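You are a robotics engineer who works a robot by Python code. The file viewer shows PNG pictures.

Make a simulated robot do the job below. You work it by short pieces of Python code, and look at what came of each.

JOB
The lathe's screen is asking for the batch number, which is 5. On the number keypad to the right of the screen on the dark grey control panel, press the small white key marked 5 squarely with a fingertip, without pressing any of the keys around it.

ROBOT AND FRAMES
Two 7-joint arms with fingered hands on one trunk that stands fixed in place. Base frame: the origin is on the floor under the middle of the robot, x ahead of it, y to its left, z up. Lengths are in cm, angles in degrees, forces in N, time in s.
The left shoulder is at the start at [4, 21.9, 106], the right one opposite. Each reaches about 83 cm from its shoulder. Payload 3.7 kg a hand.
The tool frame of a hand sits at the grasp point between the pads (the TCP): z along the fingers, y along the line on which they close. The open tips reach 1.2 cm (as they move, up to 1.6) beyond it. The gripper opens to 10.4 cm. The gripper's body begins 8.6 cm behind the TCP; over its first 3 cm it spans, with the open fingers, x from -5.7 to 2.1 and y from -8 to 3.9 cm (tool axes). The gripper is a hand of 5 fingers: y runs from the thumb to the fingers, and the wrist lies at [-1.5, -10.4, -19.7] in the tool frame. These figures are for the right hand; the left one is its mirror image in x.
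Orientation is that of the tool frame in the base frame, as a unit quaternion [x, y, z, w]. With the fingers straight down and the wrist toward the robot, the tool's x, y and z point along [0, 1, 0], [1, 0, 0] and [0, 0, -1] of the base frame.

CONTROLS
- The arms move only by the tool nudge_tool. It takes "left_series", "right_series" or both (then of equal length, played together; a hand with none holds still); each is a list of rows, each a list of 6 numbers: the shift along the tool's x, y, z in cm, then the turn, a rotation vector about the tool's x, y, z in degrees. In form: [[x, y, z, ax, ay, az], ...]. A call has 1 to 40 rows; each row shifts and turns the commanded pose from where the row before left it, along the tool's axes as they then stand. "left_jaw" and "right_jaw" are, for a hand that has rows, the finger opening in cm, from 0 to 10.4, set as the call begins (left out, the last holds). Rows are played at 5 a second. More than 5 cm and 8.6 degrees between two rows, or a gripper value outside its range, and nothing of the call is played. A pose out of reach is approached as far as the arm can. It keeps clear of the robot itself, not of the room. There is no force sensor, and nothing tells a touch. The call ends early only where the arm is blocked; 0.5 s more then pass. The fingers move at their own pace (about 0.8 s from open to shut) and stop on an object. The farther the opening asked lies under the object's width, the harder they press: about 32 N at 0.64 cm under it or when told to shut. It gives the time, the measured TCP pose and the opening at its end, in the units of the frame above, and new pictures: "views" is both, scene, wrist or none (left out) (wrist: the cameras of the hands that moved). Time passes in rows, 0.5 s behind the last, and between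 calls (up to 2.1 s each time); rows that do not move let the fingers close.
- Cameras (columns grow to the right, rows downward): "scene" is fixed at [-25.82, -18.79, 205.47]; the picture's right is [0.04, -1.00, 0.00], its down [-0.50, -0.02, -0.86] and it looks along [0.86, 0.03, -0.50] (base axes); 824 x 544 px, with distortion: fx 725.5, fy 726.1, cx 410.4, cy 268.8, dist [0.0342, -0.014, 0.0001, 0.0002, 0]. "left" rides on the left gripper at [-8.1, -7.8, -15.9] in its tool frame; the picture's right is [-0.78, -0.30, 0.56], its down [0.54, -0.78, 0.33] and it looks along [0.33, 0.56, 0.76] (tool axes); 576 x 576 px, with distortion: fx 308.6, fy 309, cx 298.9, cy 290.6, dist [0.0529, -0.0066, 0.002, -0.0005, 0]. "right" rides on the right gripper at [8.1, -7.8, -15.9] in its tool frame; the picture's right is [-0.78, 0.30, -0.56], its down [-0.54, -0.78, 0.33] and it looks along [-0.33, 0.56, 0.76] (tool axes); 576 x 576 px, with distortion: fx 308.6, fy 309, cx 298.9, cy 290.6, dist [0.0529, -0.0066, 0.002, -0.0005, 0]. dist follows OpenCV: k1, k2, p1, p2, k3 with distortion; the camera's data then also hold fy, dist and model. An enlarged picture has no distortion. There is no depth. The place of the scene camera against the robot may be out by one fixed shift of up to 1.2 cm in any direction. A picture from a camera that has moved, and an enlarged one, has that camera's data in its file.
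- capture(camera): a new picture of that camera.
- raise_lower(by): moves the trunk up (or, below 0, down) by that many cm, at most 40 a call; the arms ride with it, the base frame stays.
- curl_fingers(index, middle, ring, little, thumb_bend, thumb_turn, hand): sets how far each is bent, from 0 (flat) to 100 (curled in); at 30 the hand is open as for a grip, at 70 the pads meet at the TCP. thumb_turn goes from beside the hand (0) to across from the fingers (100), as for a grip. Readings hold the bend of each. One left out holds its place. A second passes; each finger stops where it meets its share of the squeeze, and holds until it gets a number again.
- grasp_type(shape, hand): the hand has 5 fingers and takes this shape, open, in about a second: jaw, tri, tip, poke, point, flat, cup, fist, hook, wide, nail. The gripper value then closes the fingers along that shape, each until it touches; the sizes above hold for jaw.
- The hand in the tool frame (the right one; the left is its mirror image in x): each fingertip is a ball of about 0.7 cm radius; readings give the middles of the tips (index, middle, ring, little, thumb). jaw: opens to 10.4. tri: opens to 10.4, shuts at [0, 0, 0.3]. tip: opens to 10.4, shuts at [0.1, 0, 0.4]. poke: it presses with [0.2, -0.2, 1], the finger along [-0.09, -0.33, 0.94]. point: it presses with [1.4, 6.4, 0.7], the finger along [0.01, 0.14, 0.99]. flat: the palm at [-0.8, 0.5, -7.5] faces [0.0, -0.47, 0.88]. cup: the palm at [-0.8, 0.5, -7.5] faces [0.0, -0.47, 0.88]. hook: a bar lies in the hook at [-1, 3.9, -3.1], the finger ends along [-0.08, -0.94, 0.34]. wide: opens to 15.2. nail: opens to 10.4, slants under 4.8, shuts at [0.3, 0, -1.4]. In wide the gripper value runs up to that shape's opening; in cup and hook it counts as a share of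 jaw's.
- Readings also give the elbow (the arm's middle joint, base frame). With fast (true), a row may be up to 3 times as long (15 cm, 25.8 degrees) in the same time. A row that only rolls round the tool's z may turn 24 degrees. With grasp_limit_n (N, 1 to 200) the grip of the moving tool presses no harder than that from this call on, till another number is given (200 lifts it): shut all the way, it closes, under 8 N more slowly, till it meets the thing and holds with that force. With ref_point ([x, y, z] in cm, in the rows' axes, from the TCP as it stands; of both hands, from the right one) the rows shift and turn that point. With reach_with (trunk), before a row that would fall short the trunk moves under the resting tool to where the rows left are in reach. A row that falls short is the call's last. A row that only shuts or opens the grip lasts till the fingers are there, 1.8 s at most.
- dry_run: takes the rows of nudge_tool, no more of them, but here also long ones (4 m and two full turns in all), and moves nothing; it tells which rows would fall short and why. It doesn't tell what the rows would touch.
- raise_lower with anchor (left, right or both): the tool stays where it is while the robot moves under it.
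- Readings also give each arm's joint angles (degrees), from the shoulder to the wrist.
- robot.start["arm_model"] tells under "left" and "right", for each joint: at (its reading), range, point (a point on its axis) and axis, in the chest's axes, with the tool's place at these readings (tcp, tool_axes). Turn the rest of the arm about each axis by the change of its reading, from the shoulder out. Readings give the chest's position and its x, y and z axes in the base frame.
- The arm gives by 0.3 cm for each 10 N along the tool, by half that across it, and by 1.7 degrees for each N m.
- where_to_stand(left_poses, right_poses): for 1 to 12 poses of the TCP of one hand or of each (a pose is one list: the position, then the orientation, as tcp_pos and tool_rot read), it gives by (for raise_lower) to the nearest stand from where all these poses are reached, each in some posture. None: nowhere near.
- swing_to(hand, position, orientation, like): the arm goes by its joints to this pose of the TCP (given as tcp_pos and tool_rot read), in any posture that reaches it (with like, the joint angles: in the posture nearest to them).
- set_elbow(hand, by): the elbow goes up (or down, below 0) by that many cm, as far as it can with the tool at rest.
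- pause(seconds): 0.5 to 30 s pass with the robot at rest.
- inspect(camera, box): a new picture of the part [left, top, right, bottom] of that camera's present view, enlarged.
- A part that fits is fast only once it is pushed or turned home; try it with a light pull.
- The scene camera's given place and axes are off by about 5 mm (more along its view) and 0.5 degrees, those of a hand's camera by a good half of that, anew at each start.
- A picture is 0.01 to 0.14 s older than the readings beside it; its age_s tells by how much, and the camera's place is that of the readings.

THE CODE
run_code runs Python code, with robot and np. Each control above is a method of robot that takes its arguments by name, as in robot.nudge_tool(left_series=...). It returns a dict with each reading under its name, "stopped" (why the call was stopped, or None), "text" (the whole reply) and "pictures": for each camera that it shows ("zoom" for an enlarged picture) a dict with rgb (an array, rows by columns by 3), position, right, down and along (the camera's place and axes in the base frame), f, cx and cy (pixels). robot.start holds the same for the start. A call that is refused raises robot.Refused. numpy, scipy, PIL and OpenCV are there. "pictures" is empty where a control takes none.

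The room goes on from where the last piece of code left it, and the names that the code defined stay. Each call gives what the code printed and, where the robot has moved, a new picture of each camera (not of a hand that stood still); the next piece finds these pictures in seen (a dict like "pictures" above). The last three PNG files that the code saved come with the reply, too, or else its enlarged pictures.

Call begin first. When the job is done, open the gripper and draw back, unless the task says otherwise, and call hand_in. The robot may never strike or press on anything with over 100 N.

Request:
begin()

```text
The code runs in /workdir/runs/start0.
t: 0.0
left_tcp_pos: [38.53, 21.9, 141.93]
left_tool_rot: [0.706, 0.708, -0.001, 0.0]
left_gripper_width: 10.37
left_shape: jaw
left_bend: [30.0, 30.0, 30.0, 30.0, 30.0, 97.0]
left_fingertips: [[-0.49, 5.82, 0.27], [1.18, 5.95, 0.34], [2.8, 5.98, -0.06], [4.33, 5.71, -1.85], [-0.05, -5.94, 0.25]]
left_joint angles: [160.7, 11.7, -111.0, 22.8, 115.5, -115.2, 10.8]
left_elbow: [14.89, 26.55, 135.7]
right_tcp_pos: [59.7, -21.92, 125.32]
right_tool_rot: [0.708, 0.707, -0.001, -0.001]
right_gripper_width: 10.33
right_shape: jaw
right_bend: [30.0, 30.0, 30.0, 30.0, 30.0, 97.0]
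right_fingertips: [[0.68, 5.81, 0.32], [-1.07, 6.01, 0.33], [-2.79, 5.94, 0.05], [-4.33, 5.7, -1.89], [0.01, -5.87, 0.25]]
right_joint angles: [120.6, 12.7, -46.7, 31.7, 50.0, -104.8, 11.2]
right_elbow: [30.44, -27.2, 123.09]
trunk travel left (down, up): [-29.7, 17.4]
chest position: [0.2, -0.03, 105.94]
chest axes: [[1.0, 0.0, -0.0015], [0.0, 1.0, 0.0], [0.0015, 0.0, 1.0]]
at 0 s; pictures: scene, right, left
```

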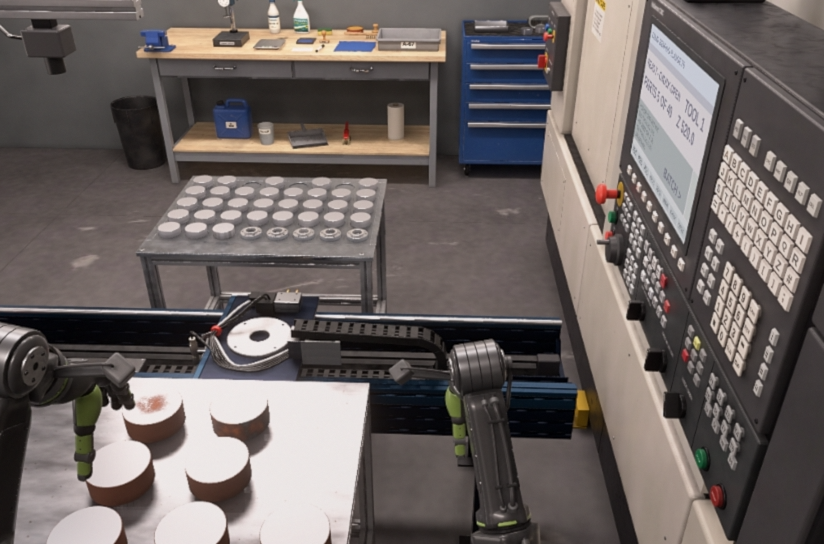

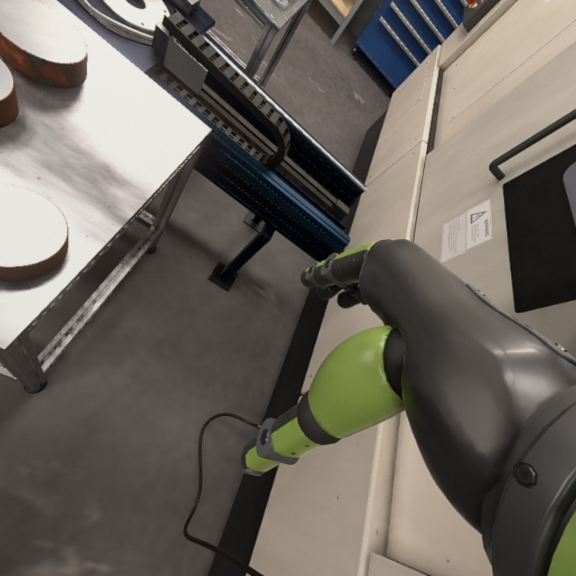

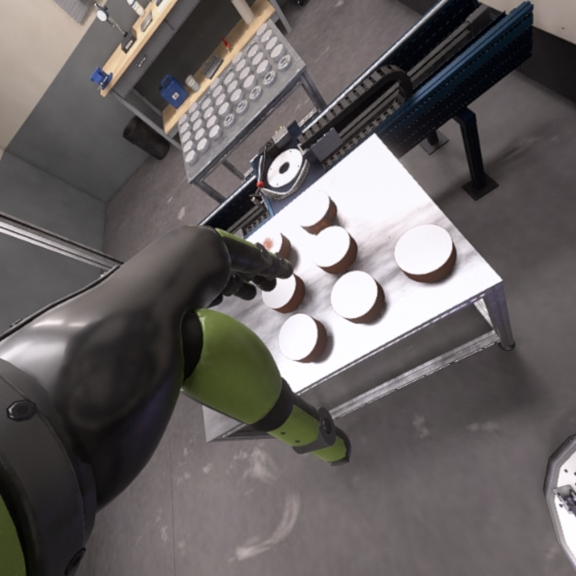

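```python
import json
s=robot.start
print(s.keys())
for k,v in s['pictures'].items():
    print(k,{a:(b if a!='rgb' else b.shape) for a,b in v.items()})
print(s['arm_model'])
from PIL import Image
z=robot.inspect(camera='scene',box=[680,230,800,400])
print(z['text'])
Image.fromarray(z['pictures']['zoom']['rgb']).save('z1.png')
z1=z['pictures']['zoom']
print({a:(b if a!='rgb' else b.shape) for a,b in z1.items()})
z=robot.inspect(camera='scene',box=[580,0,824,300])
Image.fromarray(z['pictures']['zoom']['rgb']).save('z2.png')
z2=z['pictures']['zoom']
```

```text
dict_keys(['stopped', 'text', 't', 'left_tcp_pos', 'left_tool_rot', 'left_gripper_width', 'left_shape', 'left_bend', 'left_fingertips', 'left_joint angles', 'left_elbow', 'right_tcp_pos', 'right_tool_rot', 'right_gripper_width', 'right_shape', 'right_bend', 'right_fingertips', 'right_joint angles', 'right_elbow', 'trunk travel left (down, up)', 'chest position', 'chest axes', 'pictures', 'arm_model'])
scene {'position': array([-25.82, -18.79, 205.47]), 'right': array([ 0.0379, -0.9993,  0.    ]), 'down': array([-0.5021, -0.019 , -0.8646]), 'along': array([ 0.864 ,  0.0328, -0.5025]), 'f': 725.5, 'cx': 410.4, 'cy': 268.8, 'fy': 726.1, 'dist': array([ 0.0342, -0.014 ,  0.0001,  0.0002,  0.    ]), 'model': 'radial', 'age_s': 0.077, 'rgb': (544, 824, 3)}
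right {'position': array([ 51.94, -13.8 , 141.16]), 'right': array([ 0.2957, -0.7774,  0.5552]), 'down': array([-0.7793, -0.5324, -0.3305]), 'along': array([ 0.5526, -0.3349, -0.7632]), 'f': 308.6, 'cx': 298.9, 'cy': 290.6, 'fy': 309.0, 'dist': array([ 0.0529, -0.0066,  0.002 , -0.0005,  0.    ]), 'model': 'radial', 'age_s': 0.081, 'rgb': (576, 576, 3)}
left {'position': array([ 30.54,  14.02, 157.7 ]), 'right': array([-0.2952, -0.7763, -0.5569]), 'down': array([-0.7774,  0.5341, -0.3324]), 'along': array([ 0.5554,  0.3347, -0.7612]), 'f': 308.6, 'cx': 298.9, 'cy': 290.6, 'fy': 309.0, 'dist': array([ 0.0529, -0.0066,  0.002 , -0.0005,  0.    ]), 'model': 'radial', 'age_s': 0.081, 'rgb': (576, 576, 3)}
{'left': {'at': [160.73, 11.71, -111.03, 22.8, 115.48, -115.2, 10.76], 'range': [[-66.0, 170.0], [-23.0, 147.0], [-147.0, 147.0], [2.0, 144.0], [-164.0, 164.0], [-115.0, 115.0], [-172.0, 172.0]], 'point': [[3.84, 15.07, 0.06], [3.84, 21.92, 0.06], [6.9, 23.85, 8.86], [14.85, 26.53, 29.52], [18.59, 26.8, 38.34], [27.59, 23.48, 55.78], [30.91, 23.48, 51.4]], 'axis': [[0.0, -1.0, 0.0], [-0.9445, 0.0, 0.3286], [-0.3218, -0.2029, -0.9248], [0.8577, 0.3513, -0.3755], [-0.452, 0.1671, -0.8762], [-0.1478, -0.9828, -0.1112], [-0.6036, 0.0006, 0.7973]], 'slides': [False, False, False, False, False, False, False], 'tcp': [38.08, 21.96, 36.08], 'tool_axes': [[-0.0011, 1.0, -0.0015], [1.0, 0.0011, 0.0022], [0.0022, -0.0015, -1.0]]}, 'right': {'at': [120.59, 12.7, -46.73, 31.7, 49.99, -104.84, 11.18], 'range': [[-66.0, 170.0], [-23.0, 147.0], [-147.0, 147.0], [2.0, 144.0], [-164.0, 164.0], [-115.0, 115.0], [-172.0, 172.0]], 'point': [[3.84, -15.06, 0.07], [3.84, -21.91, 0.07], [11.82, -24.0, 4.8], [30.03, -27.46, 17.2], [36.92, -27.15, 23.85], [48.91, -23.45, 39.3], [52.23, -23.45, 34.92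]], 'axis': [[0.0, -1.0, 0.0], [0.5102, 0.0, -0.8601], [0.839, -0.2198, 0.4977], [-0.5011, -0.6687, 0.5493], [0.6024, 0.1863, 0.7762], [0.1538, -0.9813, 0.1162], [0.6028, 0.0, -0.7979]], 'slides': [False, False, False, False, False, False, False], 'tcp': [59.38, -21.94, 19.59], 'tool_axes': [[0.001, 1.0, 0.0008], [1.0, -0.001, 0.0012], [0.0012, 0.0008, -1.0]]}}
3.21 times; it has an f, cx and cy of its own
{'position': array([-25.82, -18.79, 205.47]), 'right': array([ 0.0379, -0.9993,  0.    ]), 'down': array([-0.5021, -0.019 , -0.8646]), 'along': array([ 0.864 ,  0.0328, -0.5025]), 'f': 2331.2, 'cx': -515.3, 'cy': 124.0, 'age_s': 0.077, 'rgb': (543, 824, 3)}
at 0 s; pictures: z1.png, z2.png
```

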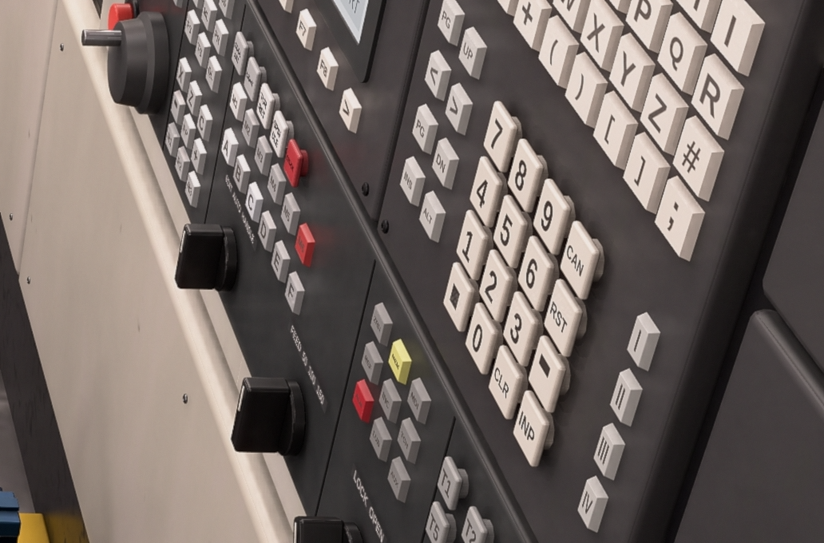

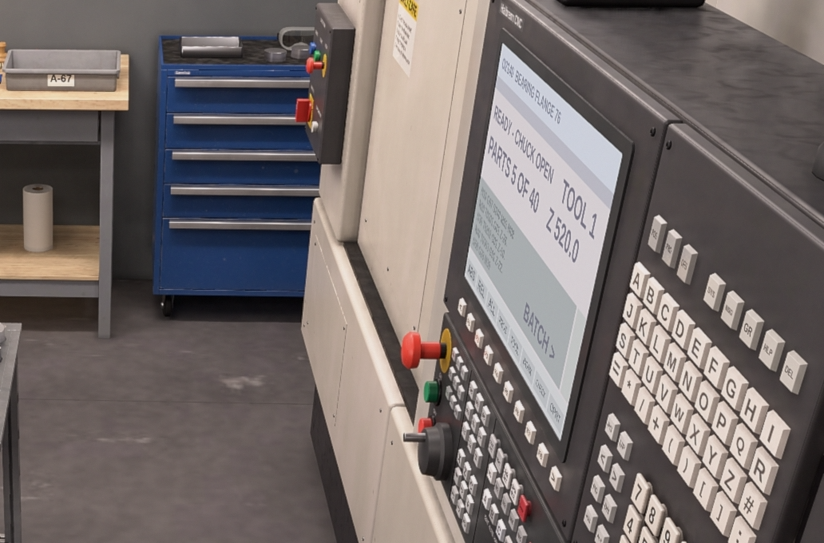

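```python
import cv2
from scipy.spatial.transform import Rotation as Rot
np.set_printoptions(precision=3,suppress=True)
def ray(p,u,v):
    if 'dist' in p and p['dist'] is not None:
        K=np.array([[p['f'],0,p['cx']],[0,p.get('fy',p['f']),p['cy']],[0,0,1]])
        x,y=cv2.undistortPoints(np.array([[[u,v]]],float),K,np.array(p['dist'],float))[0,0]
    else:
        x=(u-p['cx'])/p['f']; y=(v-p['cy'])/p['f']
    d=np.array(p['along'])+x*np.array(p['right'])+y*np.array(p['down'])
    return np.array(p['position']),d/np.linalg.norm(d)
def proj(p,X):
    d=np.array(X,float)-p['position']
    c=np.array([d@p['right'],d@p['down'],d@p['along']])
    K=np.array([[p['f'],0,p['cx']],[0,p.get('fy',p['f']),p['cy']],[0,0,1]])
    D=np.array(p['dist'],float) if 'dist' in p else np.zeros(5)
    return cv2.projectPoints(c[None],np.zeros(3),np.zeros(3),K,D)[0][0,0]
def tri(rs):
    A=np.zeros((3,3));b=np.zeros(3)
    for o,d in rs:
        M=np.eye(3)-np.outer(d,d);A+=M;b+=M@o
    X=np.linalg.solve(A,b)
    return X,[np.linalg.norm(np.cross(X-o,d)) for o,d in rs]
def pn(p,a,b):
    n=np.cross(ray(p,*a)[1],ray(p,*b)[1]);return n/np.linalg.norm(n)
# screen edges in z2
top=pn(z2,(502,43),(623,154)); bot=pn(z2,(465,275),(558,441))
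l=pn(z2,(502,43),(465,275)); r=pn(z2,(623,154),(558,441))
h=np.cross(top,bot);v=np.cross(l,r)
print(h/np.linalg.norm(h),v/np.linalg.norm(v))
o,d=ray(z1,508,229)
for y in (-55,-60,-65,-70,-75): print(o+d*(y-o[1])/d[1])
def rows_to(p0,R0,p1,R1,step=3.0,astep=6.0,n=None):
    p0=np.array(p0,float);p1=np.array(p1,float)
    rv=(R0.inv()*R1).as_rotvec()
    if n is None: n=int(max(1,np.ceil(np.linalg.norm(p1-p0)/step),np.ceil(np.degrees(np.linalg.norm(rv))/astep)))
    rows=[];R=R0
    for i in range(n):
        rows.append(list(map(float,R.inv().apply((p1-p0)/n)))+list(map(float,np.degrees(rv/n))))
        R=R*Rot.from_rotvec(rv/n)
    return rows
def Rz(z,y):
    z=np.array(z,float);z/=np.linalg.norm(z);y=np.array(y,float);y-=z*(y@z);y/=np.linalg.norm(y)
    return Rot.from_matrix(np.c_[np.cross(y,z),y,z])
P=np.array(s['right_tcp_pos']);R=Rot.from_quat(s['right_tool_rot'])
for ang in (0,30,45,60,90):
    R1=Rz([0,-1,0],[np.cos(np.radians(ang)),0,np.sin(np.radians(ang))])
    print(ang,robot.dry_run(right_series=rows_to(P,R,[55,-30,130],R1))['text'])
    for K in ([55,-55,154],[65,-60,148],[75,-66,141],[82,-70,137]):
        tcp=np.array(K)-R1.apply([1.4,6.4,0.7])
        print('   ',K,robot.where_to_stand(right_poses=[list(map(float,tcp))+list(map(float,R1.as_quat()))])['text'])
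```

```text
[ 1.    -0.024 -0.006] [ 0.125 -0.036 -0.992]
[ 50.571 -55.    157.264]
[ 61.12  -60.    150.608]
[ 71.668 -65.    143.951]
[ 82.217 -70.    137.295]
[ 92.765 -75.    130.639]
0 every row is in reach
right fingertips at the last pose, as now bent (base frame): [[60.8, -30.3, 129.5], [60.9, -30.4, 131.2], [60.9, -30.0, 132.9], [60.7, -28.1, 134.4], [49.1, -30.2, 130.1]]
    [55, -55, 154] by: 10.0
    [65, -60, 148] by: None
    [75, -66, 141] by: None
    [82, -70, 137] by: None
30 every row is in reach
right fingertips at the last pose, as now bent (base frame): [[60.2, -30.3, 132.5], [59.5, -30.4, 134.0], [58.6, -30.1, 135.5], [57.7, -28.2, 136.7], [49.8, -30.2, 127.1]]
    [55, -55, 154] by: 10.0
    [65, -60, 148] by: 10.0
    [75, -66, 141] by: None
    [82, -70, 137] by: None
45 every row is in reach
right fingertips at the last pose, as now bent (base frame): [[59.4, -30.4, 133.8], [58.3, -30.5, 135.0], [57.1, -30.1, 136.2], [55.9, -28.2, 137.2], [50.7, -30.3, 125.9]]
    [55, -55, 154] by: 10.0
    [65, -60, 148] by: 10.0
    [75, -66, 141] by: None
    [82, -70, 137] by: None
60 every row is in reach
right fingertips at the last pose, as now bent (base frame): [[58.3, -30.3, 134.8], [56.9, -30.4, 135.8], [55.4, -30.0, 136.6], [54.0, -28.1, 137.2], [52.0, -30.2, 125.0]]
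    [55, -55, 154] by: 10.0
    [65, -60, 148] by: 10.0
    [75, -66, 141] by: None
    [82, -70, 137] by: None
90 every row is in reach
right fingertips at the last pose, as now bent (base frame): [[55.5, -30.3, 135.9], [53.8, -30.4, 136.0], [52.1, -30.0, 136.0], [50.6, -28.1, 135.8], [54.9, -30.2, 124.2]]
    [55, -55, 154] by: 10.0
    [65, -60, 148] by: None
    [75, -66, 141] by: None
    [82, -70, 137] by: None
at 0 s; pictures: scene
```

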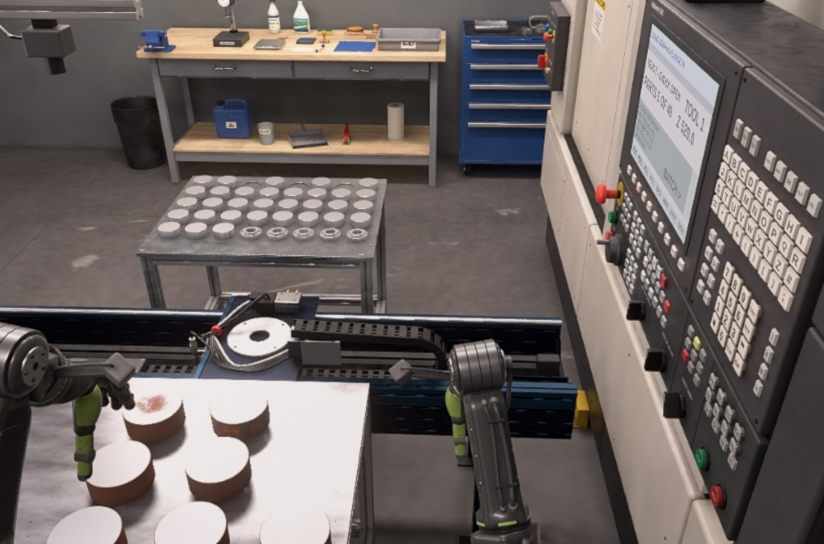

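```python
def show(r):
    print('stopped',r['stopped'],'t',r['t'])
    for k in ('right_tcp_pos','right_tool_rot','right_bend','right_fingertips','right_joint angles','right_elbow','chest position'):
        if k in r: print(k,r[k])
r=robot.grasp_type(shape='point',hand='right');show(r)
P=np.array(r['right_tcp_pos']);R=Rot.from_quat(r['right_tool_rot'])
R1=Rz([0,-1,0],[1,0,1]);P1=np.array([52,-22,135.])
rows=rows_to(P,R,P1,R1,astep=5)
print(robot.dry_run(right_series=rows)['text'])
r=robot.nudge_tool(right_series=rows);show(r)
P,R=P1,R1
```

```text
stopped None t 1.6
right_tcp_pos [59.73, -21.93, 125.32]
right_tool_rot [0.708, 0.707, -0.001, -0.002]
right_bend [25.0, 98.0, 98.0, 97.0, 100.0, 62.0]
right_fingertips [[1.39, 6.63, -0.15], [-1.04, -0.86, -5.47], [-2.51, -1.04, -5.87], [-3.68, -1.0, -6.26], [1.81, 3.28, -2.83]]
right_joint angles [120.7, 12.6, -46.8, 31.3, 49.9, -104.7, 11.0]
right_elbow [30.61, -27.29, 123.31]
chest position [0.2, -0.03, 105.94]
every row is in reach
right fingertips at the last pose, as now bent (base frame): [[57.6, -21.8, 138.9], [50.6, -16.5, 135.2], [49.4, -16.1, 136.1], [48.5, -15.8, 136.9], [55.5, -19.2, 136.2]]
stopped None t 6.7
right_tcp_pos [51.82, -22.1, 134.9]
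right_tool_rot [0.653, 0.27, -0.269, 0.654]
right_bend [29.0, 100.0, 100.0, 100.0, 99.0, 88.0]
right_fingertips [[1.39, 6.32, 0.03], [-1.01, -0.58, -5.75], [-2.47, -0.92, -6.2], [-3.65, -1.06, -6.72], [1.62, 3.05, -2.77]]
right_joint angles [140.4, 9.2, -121.0, 79.8, 26.5, -115.3, 31.8]
right_elbow [24.97, -25.38, 129.83]
chest position [0.09, 0.13, 105.89]
at 7 s; pictures: scene, right
```

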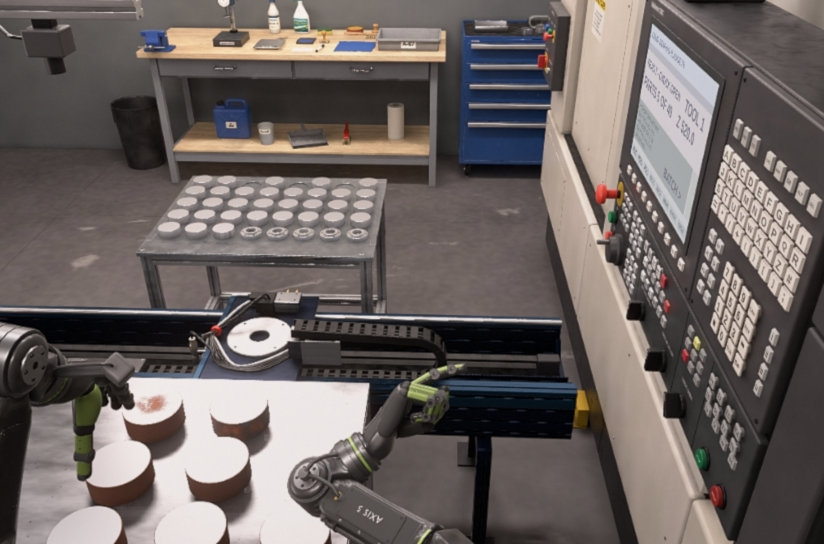

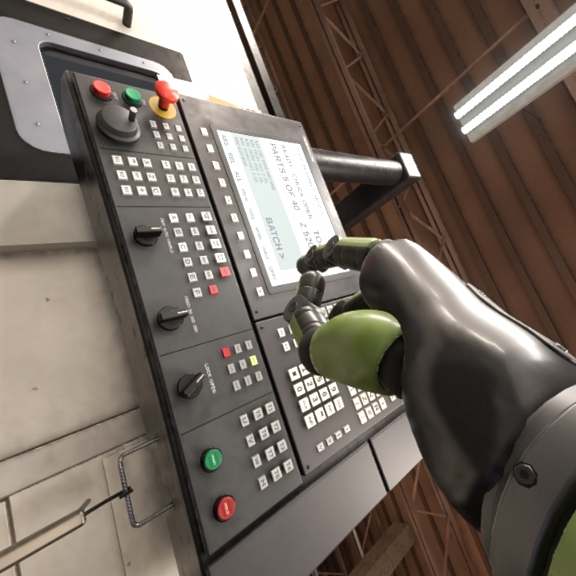

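```python
def zoom(cam,box,name):
    z=robot.inspect(camera=cam,box=box)['pictures']['zoom']
    Image.fromarray(z['rgb']).save(name);return z
w1=seen['right']
zr1=zoom('right',[265,335,365,435],'zr1.png')
zs1=zoom('scene',[690,255,790,380],'zs1.png')
print(zr1['position'],zr1['rgb'].shape,zs1['rgb'].shape)
```

```text
[ 52.02  -6.05 123.7 ] (576, 576, 3) (543, 824, 3)
at 7 s; pictures: zr1.png, zs1.png
```

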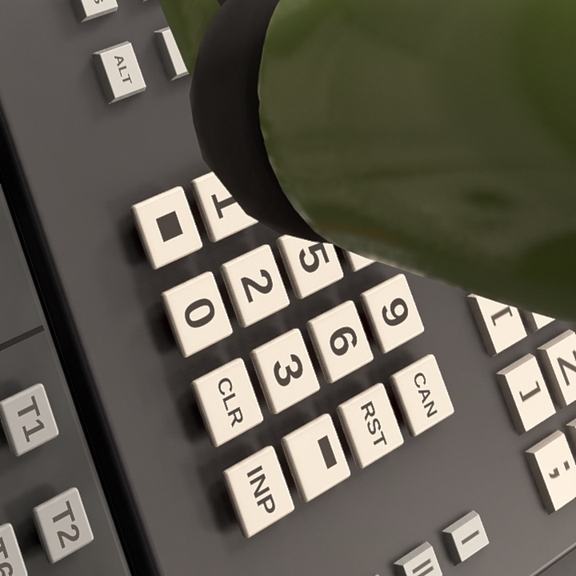

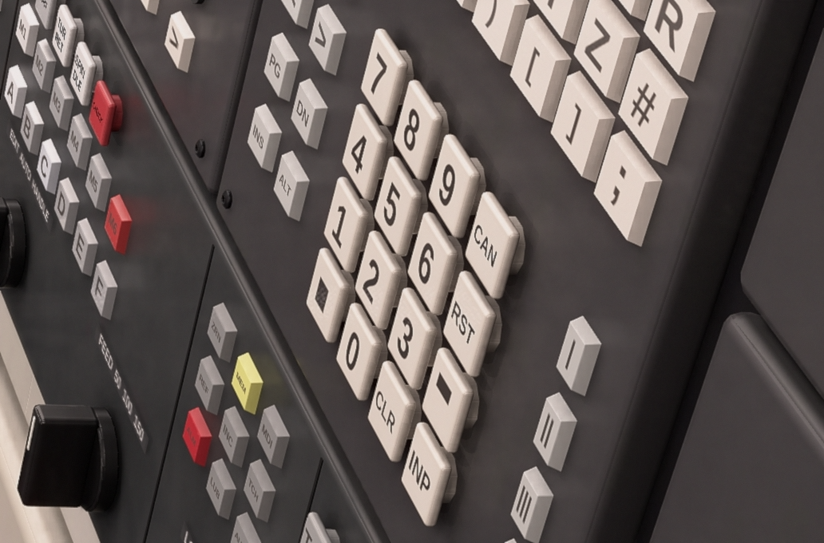

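```python
A={'.':((169,226),(322,295)),'0':((200,313),(353,351)),'CLR':((230,402),(385,411)),'INP':((261,490),(420,474)),
'2':((258,284),(372,279)),'3':((288,370),(405,336)),'6':((343,341),(426,262)),'9':((395,312),(447,186)),'CAN':((425,394),(485,245)),'RST':((373,424),(463,323)),'5':((313,257),(391,205)),'ALT':((122,70),(286,184))}
K={}
for k,(a,b) in A.items():
    K[k],e=tri([ray(zr1,*a),ray(zs1,*b)]);print(k,K[k],np.round(e,2))
X=np.array([K[k] for k in K if k!='ALT']);c=X.mean(0);u,sv,vt=np.linalg.svd(X-c);print(sv,vt[2])
print(K['0']-K['CLR'],K['6']-K['3'])
for a,b in [((211,459),(701,459)),((226,508),(716,495)),((165,91),(601,194))]:
    print(tri([ray(w1,*a),ray(seen['scene'],*b)]))
```

```text
. [ 47.705 -52.734 155.391] [0.58 0.58]
0 [ 44.996 -52.689 155.389] [0.6 0.6]
CLR [ 42.305 -52.643 155.335] [0.63 0.63]
INP [ 39.651 -52.618 155.308] [0.63 0.63]
2 [ 44.984 -52.684 157.772] [0.57 0.57]
3 [ 42.303 -52.643 157.752] [0.62 0.62]
6 [ 42.253 -52.635 160.127] [0.58 0.58]
9 [ 42.242 -52.616 162.488] [0.53 0.53]
CAN [ 39.555 -52.583 162.464] [0.55 0.55]
RST [ 39.596 -52.608 160.089] [0.58 0.58]
5 [ 44.965 -52.666 160.148] [0.55 0.55]
ALT [ 52.611 -53.172 155.956] [0.56 0.56]
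[10.233  6.742  0.02 ] [-0.014 -1.     0.004]
[ 2.691 -0.046  0.054] [-0.049  0.008  2.375]
(array([ 42.26 , -52.718, 138.208]), [np.float64(0.7946790219944354), np.float64(0.7946790219944149)])
(array([ 36.145, -52.475, 138.377]), [np.float64(0.8889267634423977), np.float64(0.8889267634424035)])
(array([102.722, -50.613, 147.778]), [np.float64(0.33913668089313337), np.float64(0.3391366808931267)])
at 7 s; pictures: none, as the robot has not moved
```

```python
from scipy.optimize import least_squares
am=s['arm_model']['right']
q0=np.array(am['at']);rng=np.array(am['range'])
def fk(q,ch):
    T=np.eye(4);pts=[]
    for i in range(7):
        a=np.array(am['axis'][i]);a=a/np.linalg.norm(a);p=np.array(am['point'][i])
        pts.append((T@np.r_[p,1])[:3]+ch)
        Ri=Rot.from_rotvec(a*np.radians(q[i]-q0[i])).as_matrix()
        Ti=np.eye(4);Ti[:3,:3]=Ri;Ti[:3,3]=p-Ri@p
        T=T@Ti
    return (T@np.r_[am['tcp'],1])[:3]+ch,Rot.from_matrix(T[:3,:3]@np.array(am['tool_axes']).T),np.array(pts)
qn=np.array(r['right_joint angles']);ch=np.array(r['chest position'])
p_,R_,_=fk(qn,ch);print(p_,R_.as_quat())
nrm=np.array([0.017,1,0]);nrm/=np.linalg.norm(nrm)
K5=K['5'].copy()
tipT=np.array([1.39,6.4,0.72])
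fd=np.array([0.01,0.14,0.99]);fd/=np.linalg.norm(fd)
Rf=Rz(fd,[0,1,0]) # finger frame in tool
def Rpress(ang,f=1.0):
    return Rz(-nrm,[np.cos(np.radians(ang)),0,np.sin(np.radians(ang))])*Rot.from_rotvec(-f*Rf.as_rotvec())
def ik(p,Rt,ch,qi):
    mid=rng.mean(1);hw=(rng[:,1]-rng[:,0])/2
    def f(q):
        a,b,_=fk(q,ch)
        return np.r_[a-p,np.degrees((b.inv()*Rt).as_rotvec())*0.5,0.05*((q-mid)/hw)**3]
    o=least_squares(f,np.clip(qi,rng[:,0]+1,rng[:,1]-1),bounds=(rng[:,0],rng[:,1]))
    return o.x,np.linalg.norm(o.fun[:6])
for dz in (10,16):
  for ang in (30,45,60,75,90,110):
    Rt=Rpress(ang)
    for off in (0,12):
        p=K5+nrm*off-Rt.apply(tipT)
        q,e=ik(p,Rt,ch+[0,0,dz],qn)
        print(dz,ang,off,np.round(q),round(e,2),np.round(fk(q,ch+[0,0,dz])[2][3]))
```

```text
[ 51.56  -21.921 135.182] [ 0.653  0.27  -0.269  0.654]
10 30 0 [106.  12.   1.  80. -53. -76. -70.] 0.0 [ 33. -28. 126.]
10 30 12 [106.   2. -10.  81. -61. -87. -66.] 0.0 [ 34. -23. 127.]
10 45 0 [ 99.  14.  -1.  85. -54. -71. -53.] 0.0 [ 34. -29. 123.]
10 45 12 [100.   5. -13.  86. -64. -83. -50.] 0.0 [ 35. -24. 124.]
10 60 0 [ 94.  16.  -4.  86. -60. -67. -33.] 0.0 [ 34. -31. 120.]
10 60 12 [ 96.   7. -15.  88. -69. -79. -32.] 0.0 [ 35. -25. 121.]
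10 75 0 [ 91.  18.  -6.  84. -68. -65. -10.] 0.0 [ 34. -31. 119.]
10 75 12 [ 154.   30. -126.   85.   14. -115.   45.] 0.0 [ 17. -36. 141.]
10 90 0 [ 91.  18.  -9.  78. -79. -66.  14.] 0.0 [ 34. -31. 118.]
10 90 12 [ 158.   19. -144.   79.   28. -115.   72.] 0.0 [ 17. -31. 143.]
10 110 0 [ 94.  17. -12.  64. -91. -73.  46.] 0.0 [ 34. -31. 120.]
10 110 12 [ 95.   7. -20.  66. -95. -83.  40.] 0.0 [ 35. -25. 121.]
16 30 0 [ 94.  11.   4.  94. -52. -77. -73.] 0.0 [ 35. -28. 126.]
16 30 12 [ 152.   39. -107.   95.   23. -115.   -3.] 0.0 [ 17. -40. 145.]
16 45 0 [ 88.  14.   2.  98. -54. -72. -55.] 0.0 [ 35. -29. 123.]
16 45 12 [ 157.   37. -121.   99.   24. -115.   20.] 0.0 [ 15. -39. 146.]
16 60 0 [ 83.  16.  -0.  98. -60. -67. -33.] 0.0 [ 34. -31. 120.]
16 60 12 [ 163.   30. -137.   99.   30. -115.   45.] 0.0 [ 14. -36. 149.]
16 75 0 [ 80.  18.  -3.  95. -69. -65. -10.] 0.0 [ 34. -31. 119.]
16 75 12 [ 163.   23. -147.   95.   35. -115.   67.] 0.83 [ 14. -33. 150.]
16 90 0 [ 79.  18.  -5.  89. -80. -66.  15.] 0.0 [ 34. -31. 118.]
16 90 12 [ 158.   21. -147.   86.   33. -115.   79.] 3.24 [ 17. -32. 149.]
16 110 0 [ 83.  17.  -8.  76. -93. -73.  45.] 0.0 [ 34. -31. 120.]
16 110 12 [ 148.   15. -147.   66.   32. -115.   94.] 5.2 [ 22. -29. 147.]
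at 7 s; pictures: none, as the robot has not moved
```

```python
r=robot.raise_lower(by=12);show(r)
r=robot.set_elbow(hand='right',by=-20);show(r)
print(r['text'])
```

```text
stopped None t 8.7
right_tcp_pos [51.68, -21.96, 147.0]
right_tool_rot [0.653, 0.27, -0.269, 0.654]
right_bend [29.0, 100.0, 100.0, 100.0, 99.0, 88.0]
right_fingertips [[1.39, 6.32, 0.03], [-1.01, -0.58, -5.75], [-2.47, -0.92, -6.2], [-3.65, -1.06, -6.72], [1.62, 3.05, -2.77]]
right_joint angles [140.9, 9.0, -121.7, 80.1, 27.4, -115.3, 32.5]
right_elbow [24.76, -25.03, 141.79]
chest position [0.24, 0.14, 118.01]
stopped None t 9.2
right_tcp_pos [51.68, -21.99, 147.05]
right_tool_rot [0.653, 0.27, -0.269, 0.654]
right_bend [29.0, 100.0, 100.0, 100.0, 99.0, 88.0]
right_fingertips [[1.39, 6.32, 0.03], [-1.01, -0.58, -5.75], [-2.47, -0.92, -6.2], [-3.65, -1.06, -6.72], [1.62, 3.05, -2.77]]
right_joint angles [140.9, 9.0, -121.7, 80.1, 27.4, -115.2, 32.5]
right_elbow [24.76, -25.03, 141.79]
chest position [0.24, 0.11, 118.02]
t: 9.2
left_tcp_pos: [38.53, 22.16, 153.99]
left_tool_rot: [0.706, 0.708, -0.002, 0.0]
left_gripper_width: 10.37
left_shape: jaw
left_bend: [30.0, 30.0, 30.0, 30.0, 30.0, 97.0]
left_fingertips: [[-0.49, 5.82, 0.27], [1.18, 5.95, 0.34], [2.8, 5.98, -0.06], [4.33, 5.71, -1.85], [-0.05, -5.94, 0.25]]
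left_joint angles: [160.6, 11.7, -110.5, 22.7, 115.0, -115.4, 10.8]
left_elbow: [14.96, 26.55, 147.55]
right_tcp_pos: [51.68, -21.99, 147.05]
right_tool_rot: [0.653, 0.27, -0.269, 0.654]
right_gripper_width: 0.0
right_shape: point
right_bend: [29.0, 100.0, 100.0, 100.0, 99.0, 88.0]
right_fingertips: [[1.39, 6.32, 0.03], [-1.01, -0.58, -5.75], [-2.47, -0.92, -6.2], [-3.65, -1.06, -6.72], [1.62, 3.05, -2.77]]
right_joint angles: [140.9, 9.0, -121.7, 80.1, 27.4, -115.2, 32.5]
right_elbow: [24.76, -25.03, 141.79]
right hand out of reach, approached as far as the arm can: row 1
trunk travel left (down, up): [-41.7, 5.4]
chest position: [0.24, 0.11, 118.02]
chest axes: [[1.0, 0.0, -0.0017], [0.0, 1.0, -0.0006], [0.0017, 0.0006, 1.0]]
at 9 s; pictures: scene, right, left
```

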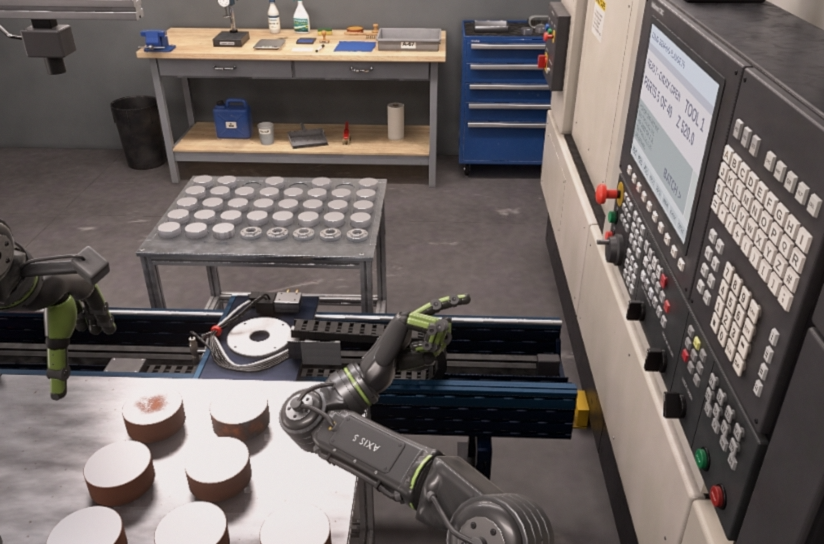

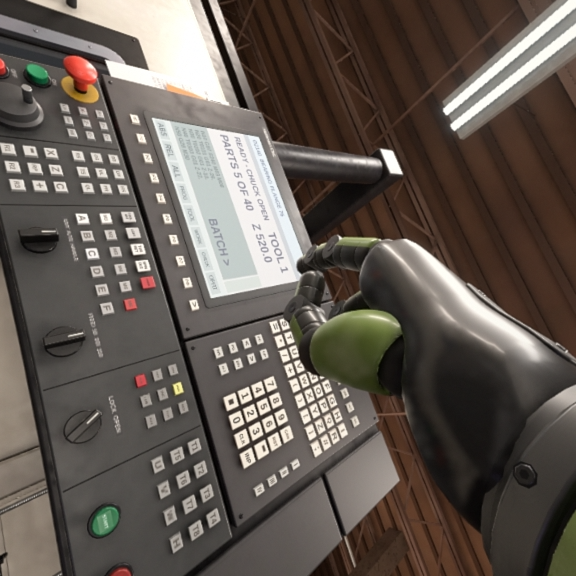

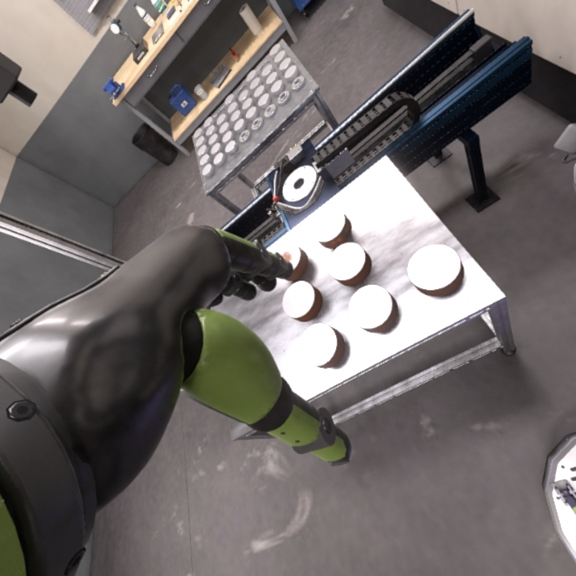

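```python
obs=[]
zr2=zoom('right',[205,370,305,470],'zr2.png')
rr2=r
ch=np.array(r['chest position']);qn=np.array(r['right_joint angles'])
Rt=Rpress(60)
for tip in ([52,-27,157],[50,-30,158],[48,-32,158]):
    p=np.array(tip)-Rt.apply(tipT)
    q,e=ik(p,Rt,ch,np.array([96,7,-15,88,-69,-79,-32.]))
    print(tip,p,q,e)
    for t in np.linspace(0,1,7):
        a,b,pts=fk(qn+(q-qn)*t,ch)
        print('   ',np.round(a+b.apply(tipT)),np.round(pts[3]),np.round(pts[5]))
```

```text
[52, -27, 157] [ 47.714 -25.304 152.292] [ 93.909  -3.895 -30.051  73.269 -77.973 -92.114 -15.438] 6.971729510616814e-05
    [ 57. -23. 151.] [ 25. -25. 142.] [ 43.  -2. 141.]
    [ 58. -14. 153.] [ 28. -24. 139.] [ 41.   2. 141.]
    [ 57.  -8. 156.] [ 30. -22. 136.] [ 39.   5. 142.]
    [ 55.  -8. 159.] [ 32. -21. 133.] [ 38.   5. 144.]
    [ 53. -11. 161.] [ 34. -20. 130.] [ 38.   4. 146.]
    [ 52. -18. 161.] [ 35. -19. 126.] [ 40.   1. 147.]
    [ 52. -27. 157.] [ 35. -19. 122.] [ 43.  -4. 146.]
[50, -30, 158] [ 45.714 -28.304 153.292] [ 93.056  -1.427 -26.568  79.566 -77.142 -89.305 -20.535] 5.826962234924878e-05
    [ 57. -23. 151.] [ 25. -25. 142.] [ 43.  -2. 141.]
    [ 58. -13. 153.] [ 28. -24. 139.] [ 41.   2. 141.]
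    [ 57.  -8. 156.] [ 30. -23. 136.] [ 38.   5. 142.]
    [ 54.  -7. 160.] [ 32. -22. 133.] [ 37.   5. 144.]
    [ 52. -12. 162.] [ 34. -21. 129.] [ 36.   3. 146.]
    [ 51. -20. 162.] [ 35. -21. 126.] [ 38.  -1. 148.]
    [ 50. -30. 158.] [ 36. -20. 122.] [ 41.  -7. 147.]
[48, -32, 158] [ 43.714 -30.304 153.292] [ 91.385   0.045 -23.947  85.878 -76.738 -87.618 -25.21 ] 5.232083145329801e-05
    [ 57. -23. 151.] [ 25. -25. 142.] [ 43.  -2. 141.]
    [ 58. -13. 153.] [ 28. -24. 139.] [ 40.   2. 140.]
    [ 57.  -7. 156.] [ 30. -23. 136.] [ 37.   5. 142.]
    [ 54.  -6. 159.] [ 32. -22. 133.] [ 35.   5. 144.]
    [ 51. -11. 162.] [ 34. -22. 129.] [ 35.   2. 146.]
    [ 50. -21. 162.] [ 35. -21. 125.] [ 36.  -3. 148.]
    [ 48. -32. 158.] [ 36. -21. 121.] [ 39.  -9. 147.]
at 9 s; pictures: zr2.png
```

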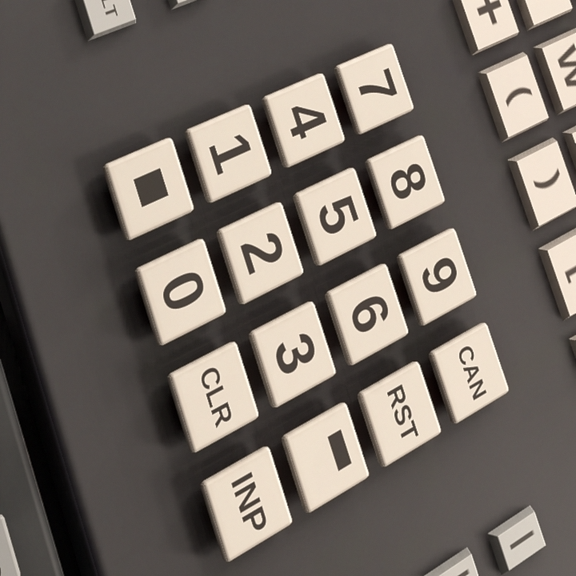

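```python
Rt=Rpress(60)
p=np.array([50,-29.5,158])-Rt.apply(tipT)
q,e=ik(p,Rt,ch,np.array([96,7,-15,88,-69,-79,-32.]))
r=robot.swing_to(hand='right',position=list(map(float,p)),orientation=list(map(float,Rt.as_quat())),like=list(map(float,q)));show(r)
P,R=p,Rt
print(P,R.as_quat())
```

```text
stopped None t 11.0
right_tcp_pos [45.64, -27.71, 153.4]
right_tool_rot [0.728, 0.16, -0.206, 0.633]
right_bend [29.0, 100.0, 100.0, 100.0, 99.0, 88.0]
right_fingertips [[1.39, 6.32, 0.03], [-1.01, -0.58, -5.75], [-2.47, -0.92, -6.2], [-3.65, -1.06, -6.72], [1.62, 3.05, -2.77]]
right_joint angles [155.5, 9.3, -134.4, 79.5, 39.1, -115.2, 44.9]
right_elbow [18.28, -25.51, 146.25]
chest position [0.29, 0.03, 117.94]
[ 45.714 -27.804 153.292] [ 0.73   0.16  -0.204  0.633]
at 11 s; pictures: scene, right
```

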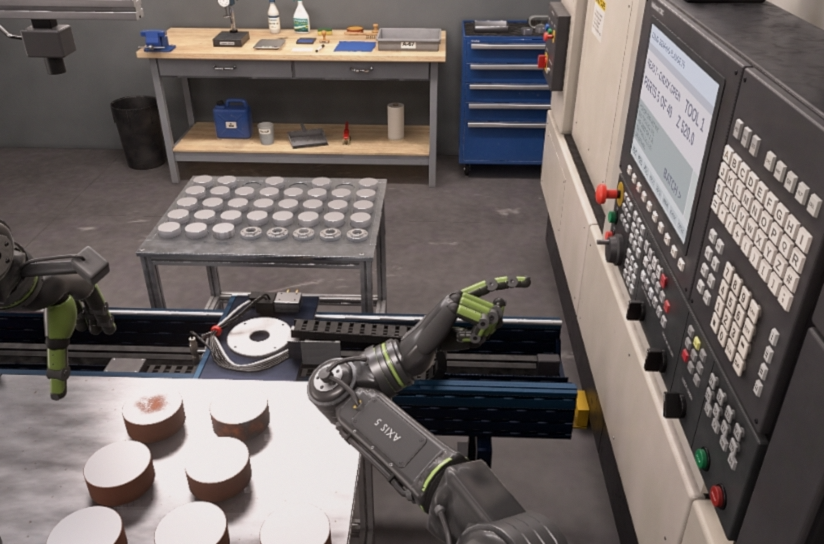

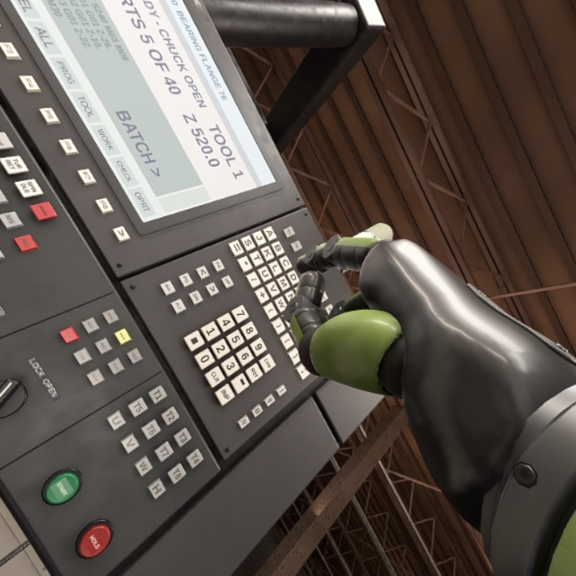

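```python
zr3=zoom('right',[175,300,285,410],'zr3.png');rr3=r
ch=np.array(r['chest position']);qn=np.array(r['right_joint angles'])
pk=K5+nrm*(-0.5)-Rt.apply(tipT)
print(robot.dry_run(right_series=rows_to(P,R,pk,Rt))['text'])
def ik3(p,Rt,ch,qi,q3):
    def f(x):
        q=np.insert(x,2,q3);a,b,_=fk(q,ch)
        return np.r_[a-p,np.degrees((b.inv()*Rt).as_rotvec())*0.5]
    o=least_squares(f,np.delete(qi,2));return np.insert(o.x,2,q3),np.linalg.norm(o.fun)
for name,pp in (('now',P),('10off',pk+nrm*10.5),('press',pk)):
    print(name);q=qn.copy()
    for q3 in range(-145,10,15):
        q,e=ik3(pp,Rt,ch,q,q3);print('  ',np.round(q),round(e,2),np.round(fk(q,ch)[2][3]))
```

```text
every row is in reach
right fingertips at the last pose, as now bent (base frame): [[45.0, -52.5, 160.1], [40.0, -45.6, 156.0], [38.7, -45.2, 156.6], [37.6, -44.6, 157.2], [43.9, -49.3, 157.6]]
now
   [ 160.    3. -145.   79.   51. -109.   51.] 0.0 [ 16. -23. 147.]
   [ 153.   11. -130.   79.   34. -117.   42.] 0.0 [ 20. -27. 145.]
   [ 144.   17. -115.   79.   16. -122.   31.] 0.0 [ 23. -29. 143.]
   [ 135.   19. -100.   79.   -2. -123.   19.] 0.0 [ 26. -31. 139.]
   [ 125.   20.  -85.   79.  -19. -121.    8.] 0.0 [ 29. -31. 136.]
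   [ 116.   18.  -70.   79.  -35. -117.   -2.] 0.0 [ 32. -30. 132.]
   [ 107.   13.  -55.   79.  -50. -109.  -11.] 0.0 [ 34. -28. 128.]
   [  99.    6.  -40.   79.  -65. -100.  -17.] 0.0 [ 35. -24. 124.]
   [ 93.  -3. -25.  79. -79. -88. -21.] 0.0 [ 36. -19. 121.]
   [ 89. -15. -10.  79. -94. -75. -22.] 0.0 [ 35. -13. 120.]
   [  89.  -26.    5.   79. -109.  -63.  -19.] 0.0 [ 33.  -8. 119.]
10off
   [ 169.   26. -145.   93.   36. -105.   46.] 0.0 [ 11. -35. 146.]
   [ 161.   34. -130.   93.   22. -111.   35.] 0.0 [ 14. -38. 143.]
   [ 151.   39. -115.   93.   10. -113.   25.] 0.0 [ 17. -40. 140.]
   [ 141.   41. -100.   93.   -2. -114.   15.] 0.0 [ 20. -41. 137.]
   [ 131.   41.  -85.   93.  -13. -113.    6.] 0.0 [ 23. -41. 135.]
   [ 121.   40.  -70.   93.  -24. -110.   -2.] 0.0 [ 26. -41. 132.]
   [ 111.   36.  -55.   93.  -35. -106.  -11.] 0.0 [ 29. -39. 129.]
   [102.  29. -40.  93. -46. -99. -19.] 0.0 [ 32. -36. 126.]
   [ 95.  19. -25.  93. -58. -89. -27.] 0.0 [ 34. -31. 123.]
   [ 91.   6. -10.  93. -70. -76. -34.] 0.0 [ 36. -25. 121.]
   [ 90.  -8.   5.  93. -82. -60. -38.] 0.0 [ 36. -17. 120.]
press
   [ 169.   41. -145.   91.   22.  -96.   40.] 0.0 [ 10. -42. 142.]
   [ 161.   48. -130.   91.   12.  -99.   31.] 0.0 [ 13. -44. 139.]
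   [ 152.   52. -115.   91.    4. -100.   23.] 0.0 [ 15. -46. 136.]
   [ 141.   54. -100.   91.   -4. -100.   16.] 0.0 [ 17. -46. 134.]
   [131.  54. -85.  91. -11. -99.   9.] 0.0 [ 19. -46. 131.]
   [121.  52. -70.  91. -18. -97.   3.] 0.0 [ 22. -46. 129.]
   [111.  49. -55.  91. -26. -95.  -4.] 0.0 [ 24. -45. 127.]
   [102.  44. -40.  91. -34. -90. -12.] 0.0 [ 27. -43. 125.]
   [ 95.  35. -25.  91. -43. -83. -20.] 0.0 [ 30. -40. 122.]
   [ 91.  24. -10.  91. -54. -74. -29.] 0.0 [ 33. -34. 121.]
   [ 91.  10.   5.  91. -64. -61. -37.] 0.0 [ 35. -28. 120.]
at 11 s; pictures: scene, zr3.png
```

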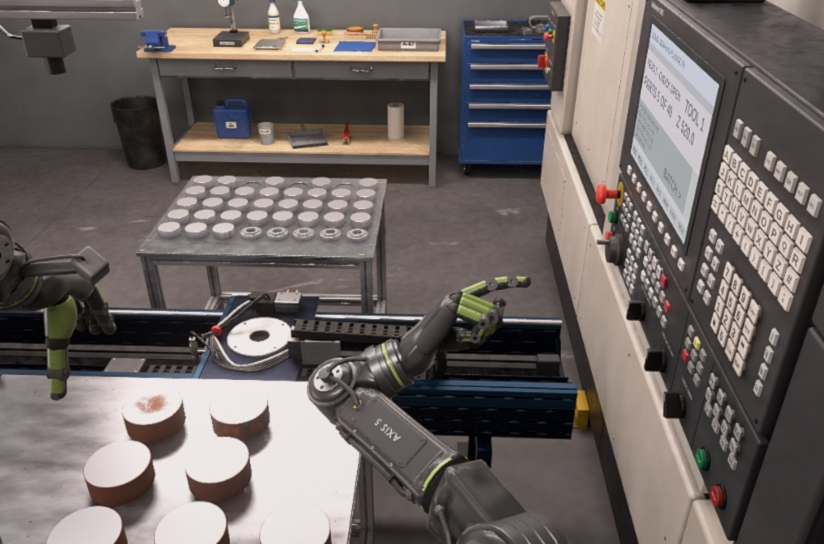

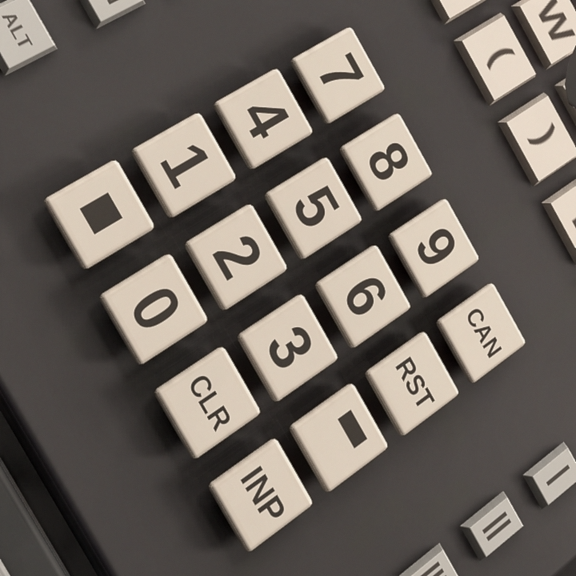

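```python
wT=np.array([-1.5,-10.4,-19.7])
W=P+R.apply(wT)
R1=Rot.from_euler('z',22,degrees=True)*R
P1=W+[0,-3,0]-R1.apply(wT)
print(P1)
q=qn.copy()
for q3 in range(-145,10,15):
    q,e=ik3(P1,R1,ch,q,q3);print('  ',np.round(q),round(e,2),np.round(fk(q,ch)[2][3]))
r=robot.nudge_tool(right_series=rows_to(P,R,P1,R1,step=2,astep=4));show(r);P,R=P1,R1
r=robot.set_elbow(hand='right',by=-22);show(r);print(r['text'][-400:])
```

```text
[ 53.271 -27.571 153.292]
   [ 160.    8. -145.   82.   47.  -89.   61.] 0.0 [ 16. -25. 147.]
   [ 153.   16. -130.   82.   34.  -96.   52.] 0.0 [ 19. -29. 145.]
   [ 144.   21. -115.   82.   21. -101.   43.] 0.0 [ 22. -32. 142.]
   [ 135.   24. -100.   82.    9. -104.   33.] 0.0 [ 25. -33. 139.]
   [ 125.   24.  -85.   82.   -4. -104.   23.] 0.0 [ 28. -33. 135.]
   [ 116.   22.  -70.   82.  -17. -102.   13.] 0.0 [ 31. -32. 132.]
   [106.  18. -55.  82. -30. -98.   4.] 0.0 [ 33. -30. 128.]
   [ 99.  11. -40.  82. -43. -91.  -6.] 0.0 [ 35. -27. 124.]
   [ 92.   1. -25.  82. -56. -82. -14.] 0.0 [ 36. -22. 121.]
   [ 89. -10. -10.  82. -69. -70. -20.] 0.0 [ 35. -16. 119.]
   [ 88. -23.   5.  82. -82. -57. -24.] 0.0 [ 34. -10. 119.]
stopped None t 13.3
right_tcp_pos [53.39, -27.75, 153.27]
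right_tool_rot [0.686, 0.299, -0.081, 0.659]
right_bend [29.0, 100.0, 100.0, 100.0, 99.0, 88.0]
right_fingertips [[1.39, 6.32, 0.03], [-1.01, -0.58, -5.75], [-2.47, -0.92, -6.2], [-3.65, -1.06, -6.72], [1.62, 3.05, -2.77]]
right_joint angles [149.6, 18.8, -123.5, 81.7, 28.9, -98.4, 47.8]
right_elbow [20.24, -30.26, 143.79]
chest position [0.3, -0.0, 117.94]
stopped None t 16.0
right_tcp_pos [53.3, -27.75, 153.29]
right_tool_rot [0.685, 0.299, -0.081, 0.659]
right_bend [29.0, 100.0, 100.0, 100.0, 99.0, 88.0]
right_fingertips [[1.39, 6.32, 0.03], [-1.01, -0.58, -5.75], [-2.47, -0.92, -6.2], [-3.65, -1.06, -6.72], [1.62, 3.05, -2.77]]
right_joint angles [94.5, 5.0, -30.2, 82.0, -51.2, -85.9, -11.4]
right_elbow [35.3, -23.49, 122.32]
chest position [0.21, 0.06, 118.01]
0, 99.0, 88.0]
right_fingertips: [[1.39, 6.32, 0.03], [-1.01, -0.58, -5.75], [-2.47, -0.92, -6.2], [-3.65, -1.06, -6.72], [1.62, 3.05, -2.77]]
right_joint angles: [94.5, 5.0, -30.2, 82.0, -51.2, -85.9, -11.4]
right_elbow: [35.3, -23.49, 122.32]
trunk travel left (down, up): [-41.7, 5.4]
chest position: [0.21, 0.06, 118.01]
chest axes: [[1.0, 0.0, -0.002], [0.0, 1.0, -0.0005], [0.002, 0.0005, 1.0]]
at 16 s; pictures: scene, right
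```

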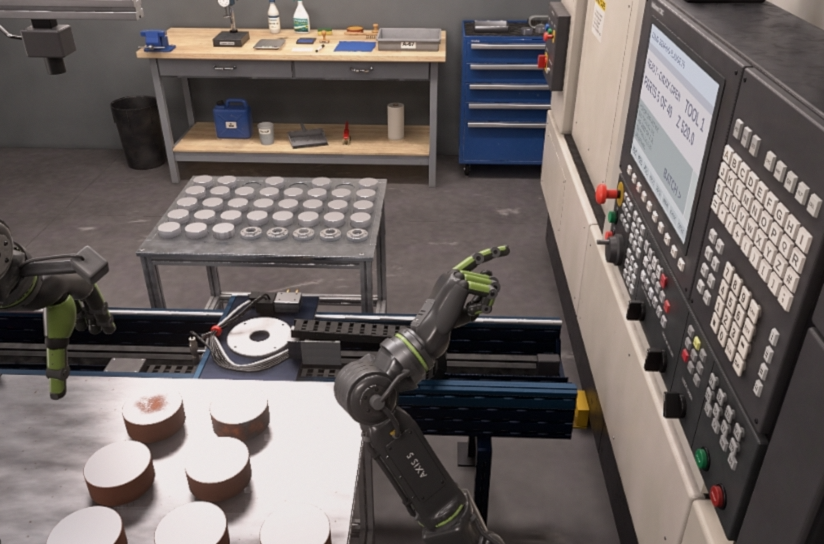

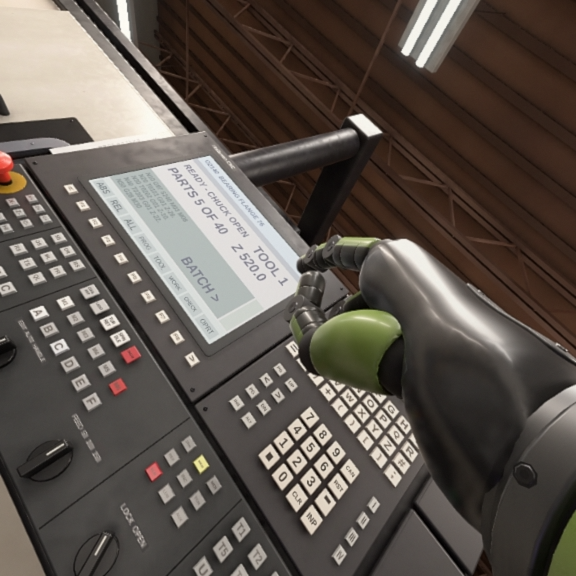

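```python
def zkey(name,cam='right',pad=6.5):
    p=robot.capture(camera=cam)['pictures'][cam]
    c=K5+np.array([-1.35,0,-1.2])
    uv=np.array([proj(p,c+[a,0,b]) for a in(-pad,pad) for b in (-pad*.9,pad*.9)])
    m=(uv.max(0)+uv.min(0))/2;h=(uv.max(0)-uv.min(0)).max()/2
    H,Wd=p['rgb'].shape[:2]
    box=[int(max(0,m[0]-h)),int(max(0,m[1]-h)),int(min(Wd,m[0]+h)),int(min(H,m[1]+h))]
    return zoom(cam,box,name)
zr4=zkey('zr4.png');rr4=r
def go(tip,Rt,step=2,astep=4,n=None):
    global P,R,r
    p=np.array(tip,float)-Rt.apply(tipT)
    r=robot.nudge_tool(right_series=rows_to(P,R,p,Rt,step=step,astep=astep,n=n));P,R=p,Rt
    Rm=Rot.from_quat(r['right_tool_rot'])
    print('stopped',r['stopped'],'tip',np.array(r['right_tcp_pos'])+Rm.apply(tipT),'want',np.array(tip),'rot err',np.degrees((Rt.inv()*Rm).as_rotvec()),'q',r['right_joint angles'],'elbow',r['right_elbow'])
    return r
go([48,-40,165],Rt)
zr5=zkey('zr5.png');rr5=r
```

```text
stopped None tip [ 47.831 -40.012 165.001] want [ 48 -40 165] rot err [-0.015 -0.343 -0.234] q [106.1, 15.1, -32.2, 75.8, -56.2, -88.6, -20.6] elbow [33.19, -29.27, 128.14]
at 18 s; pictures: scene, right, zr4.png, zr5.png
```

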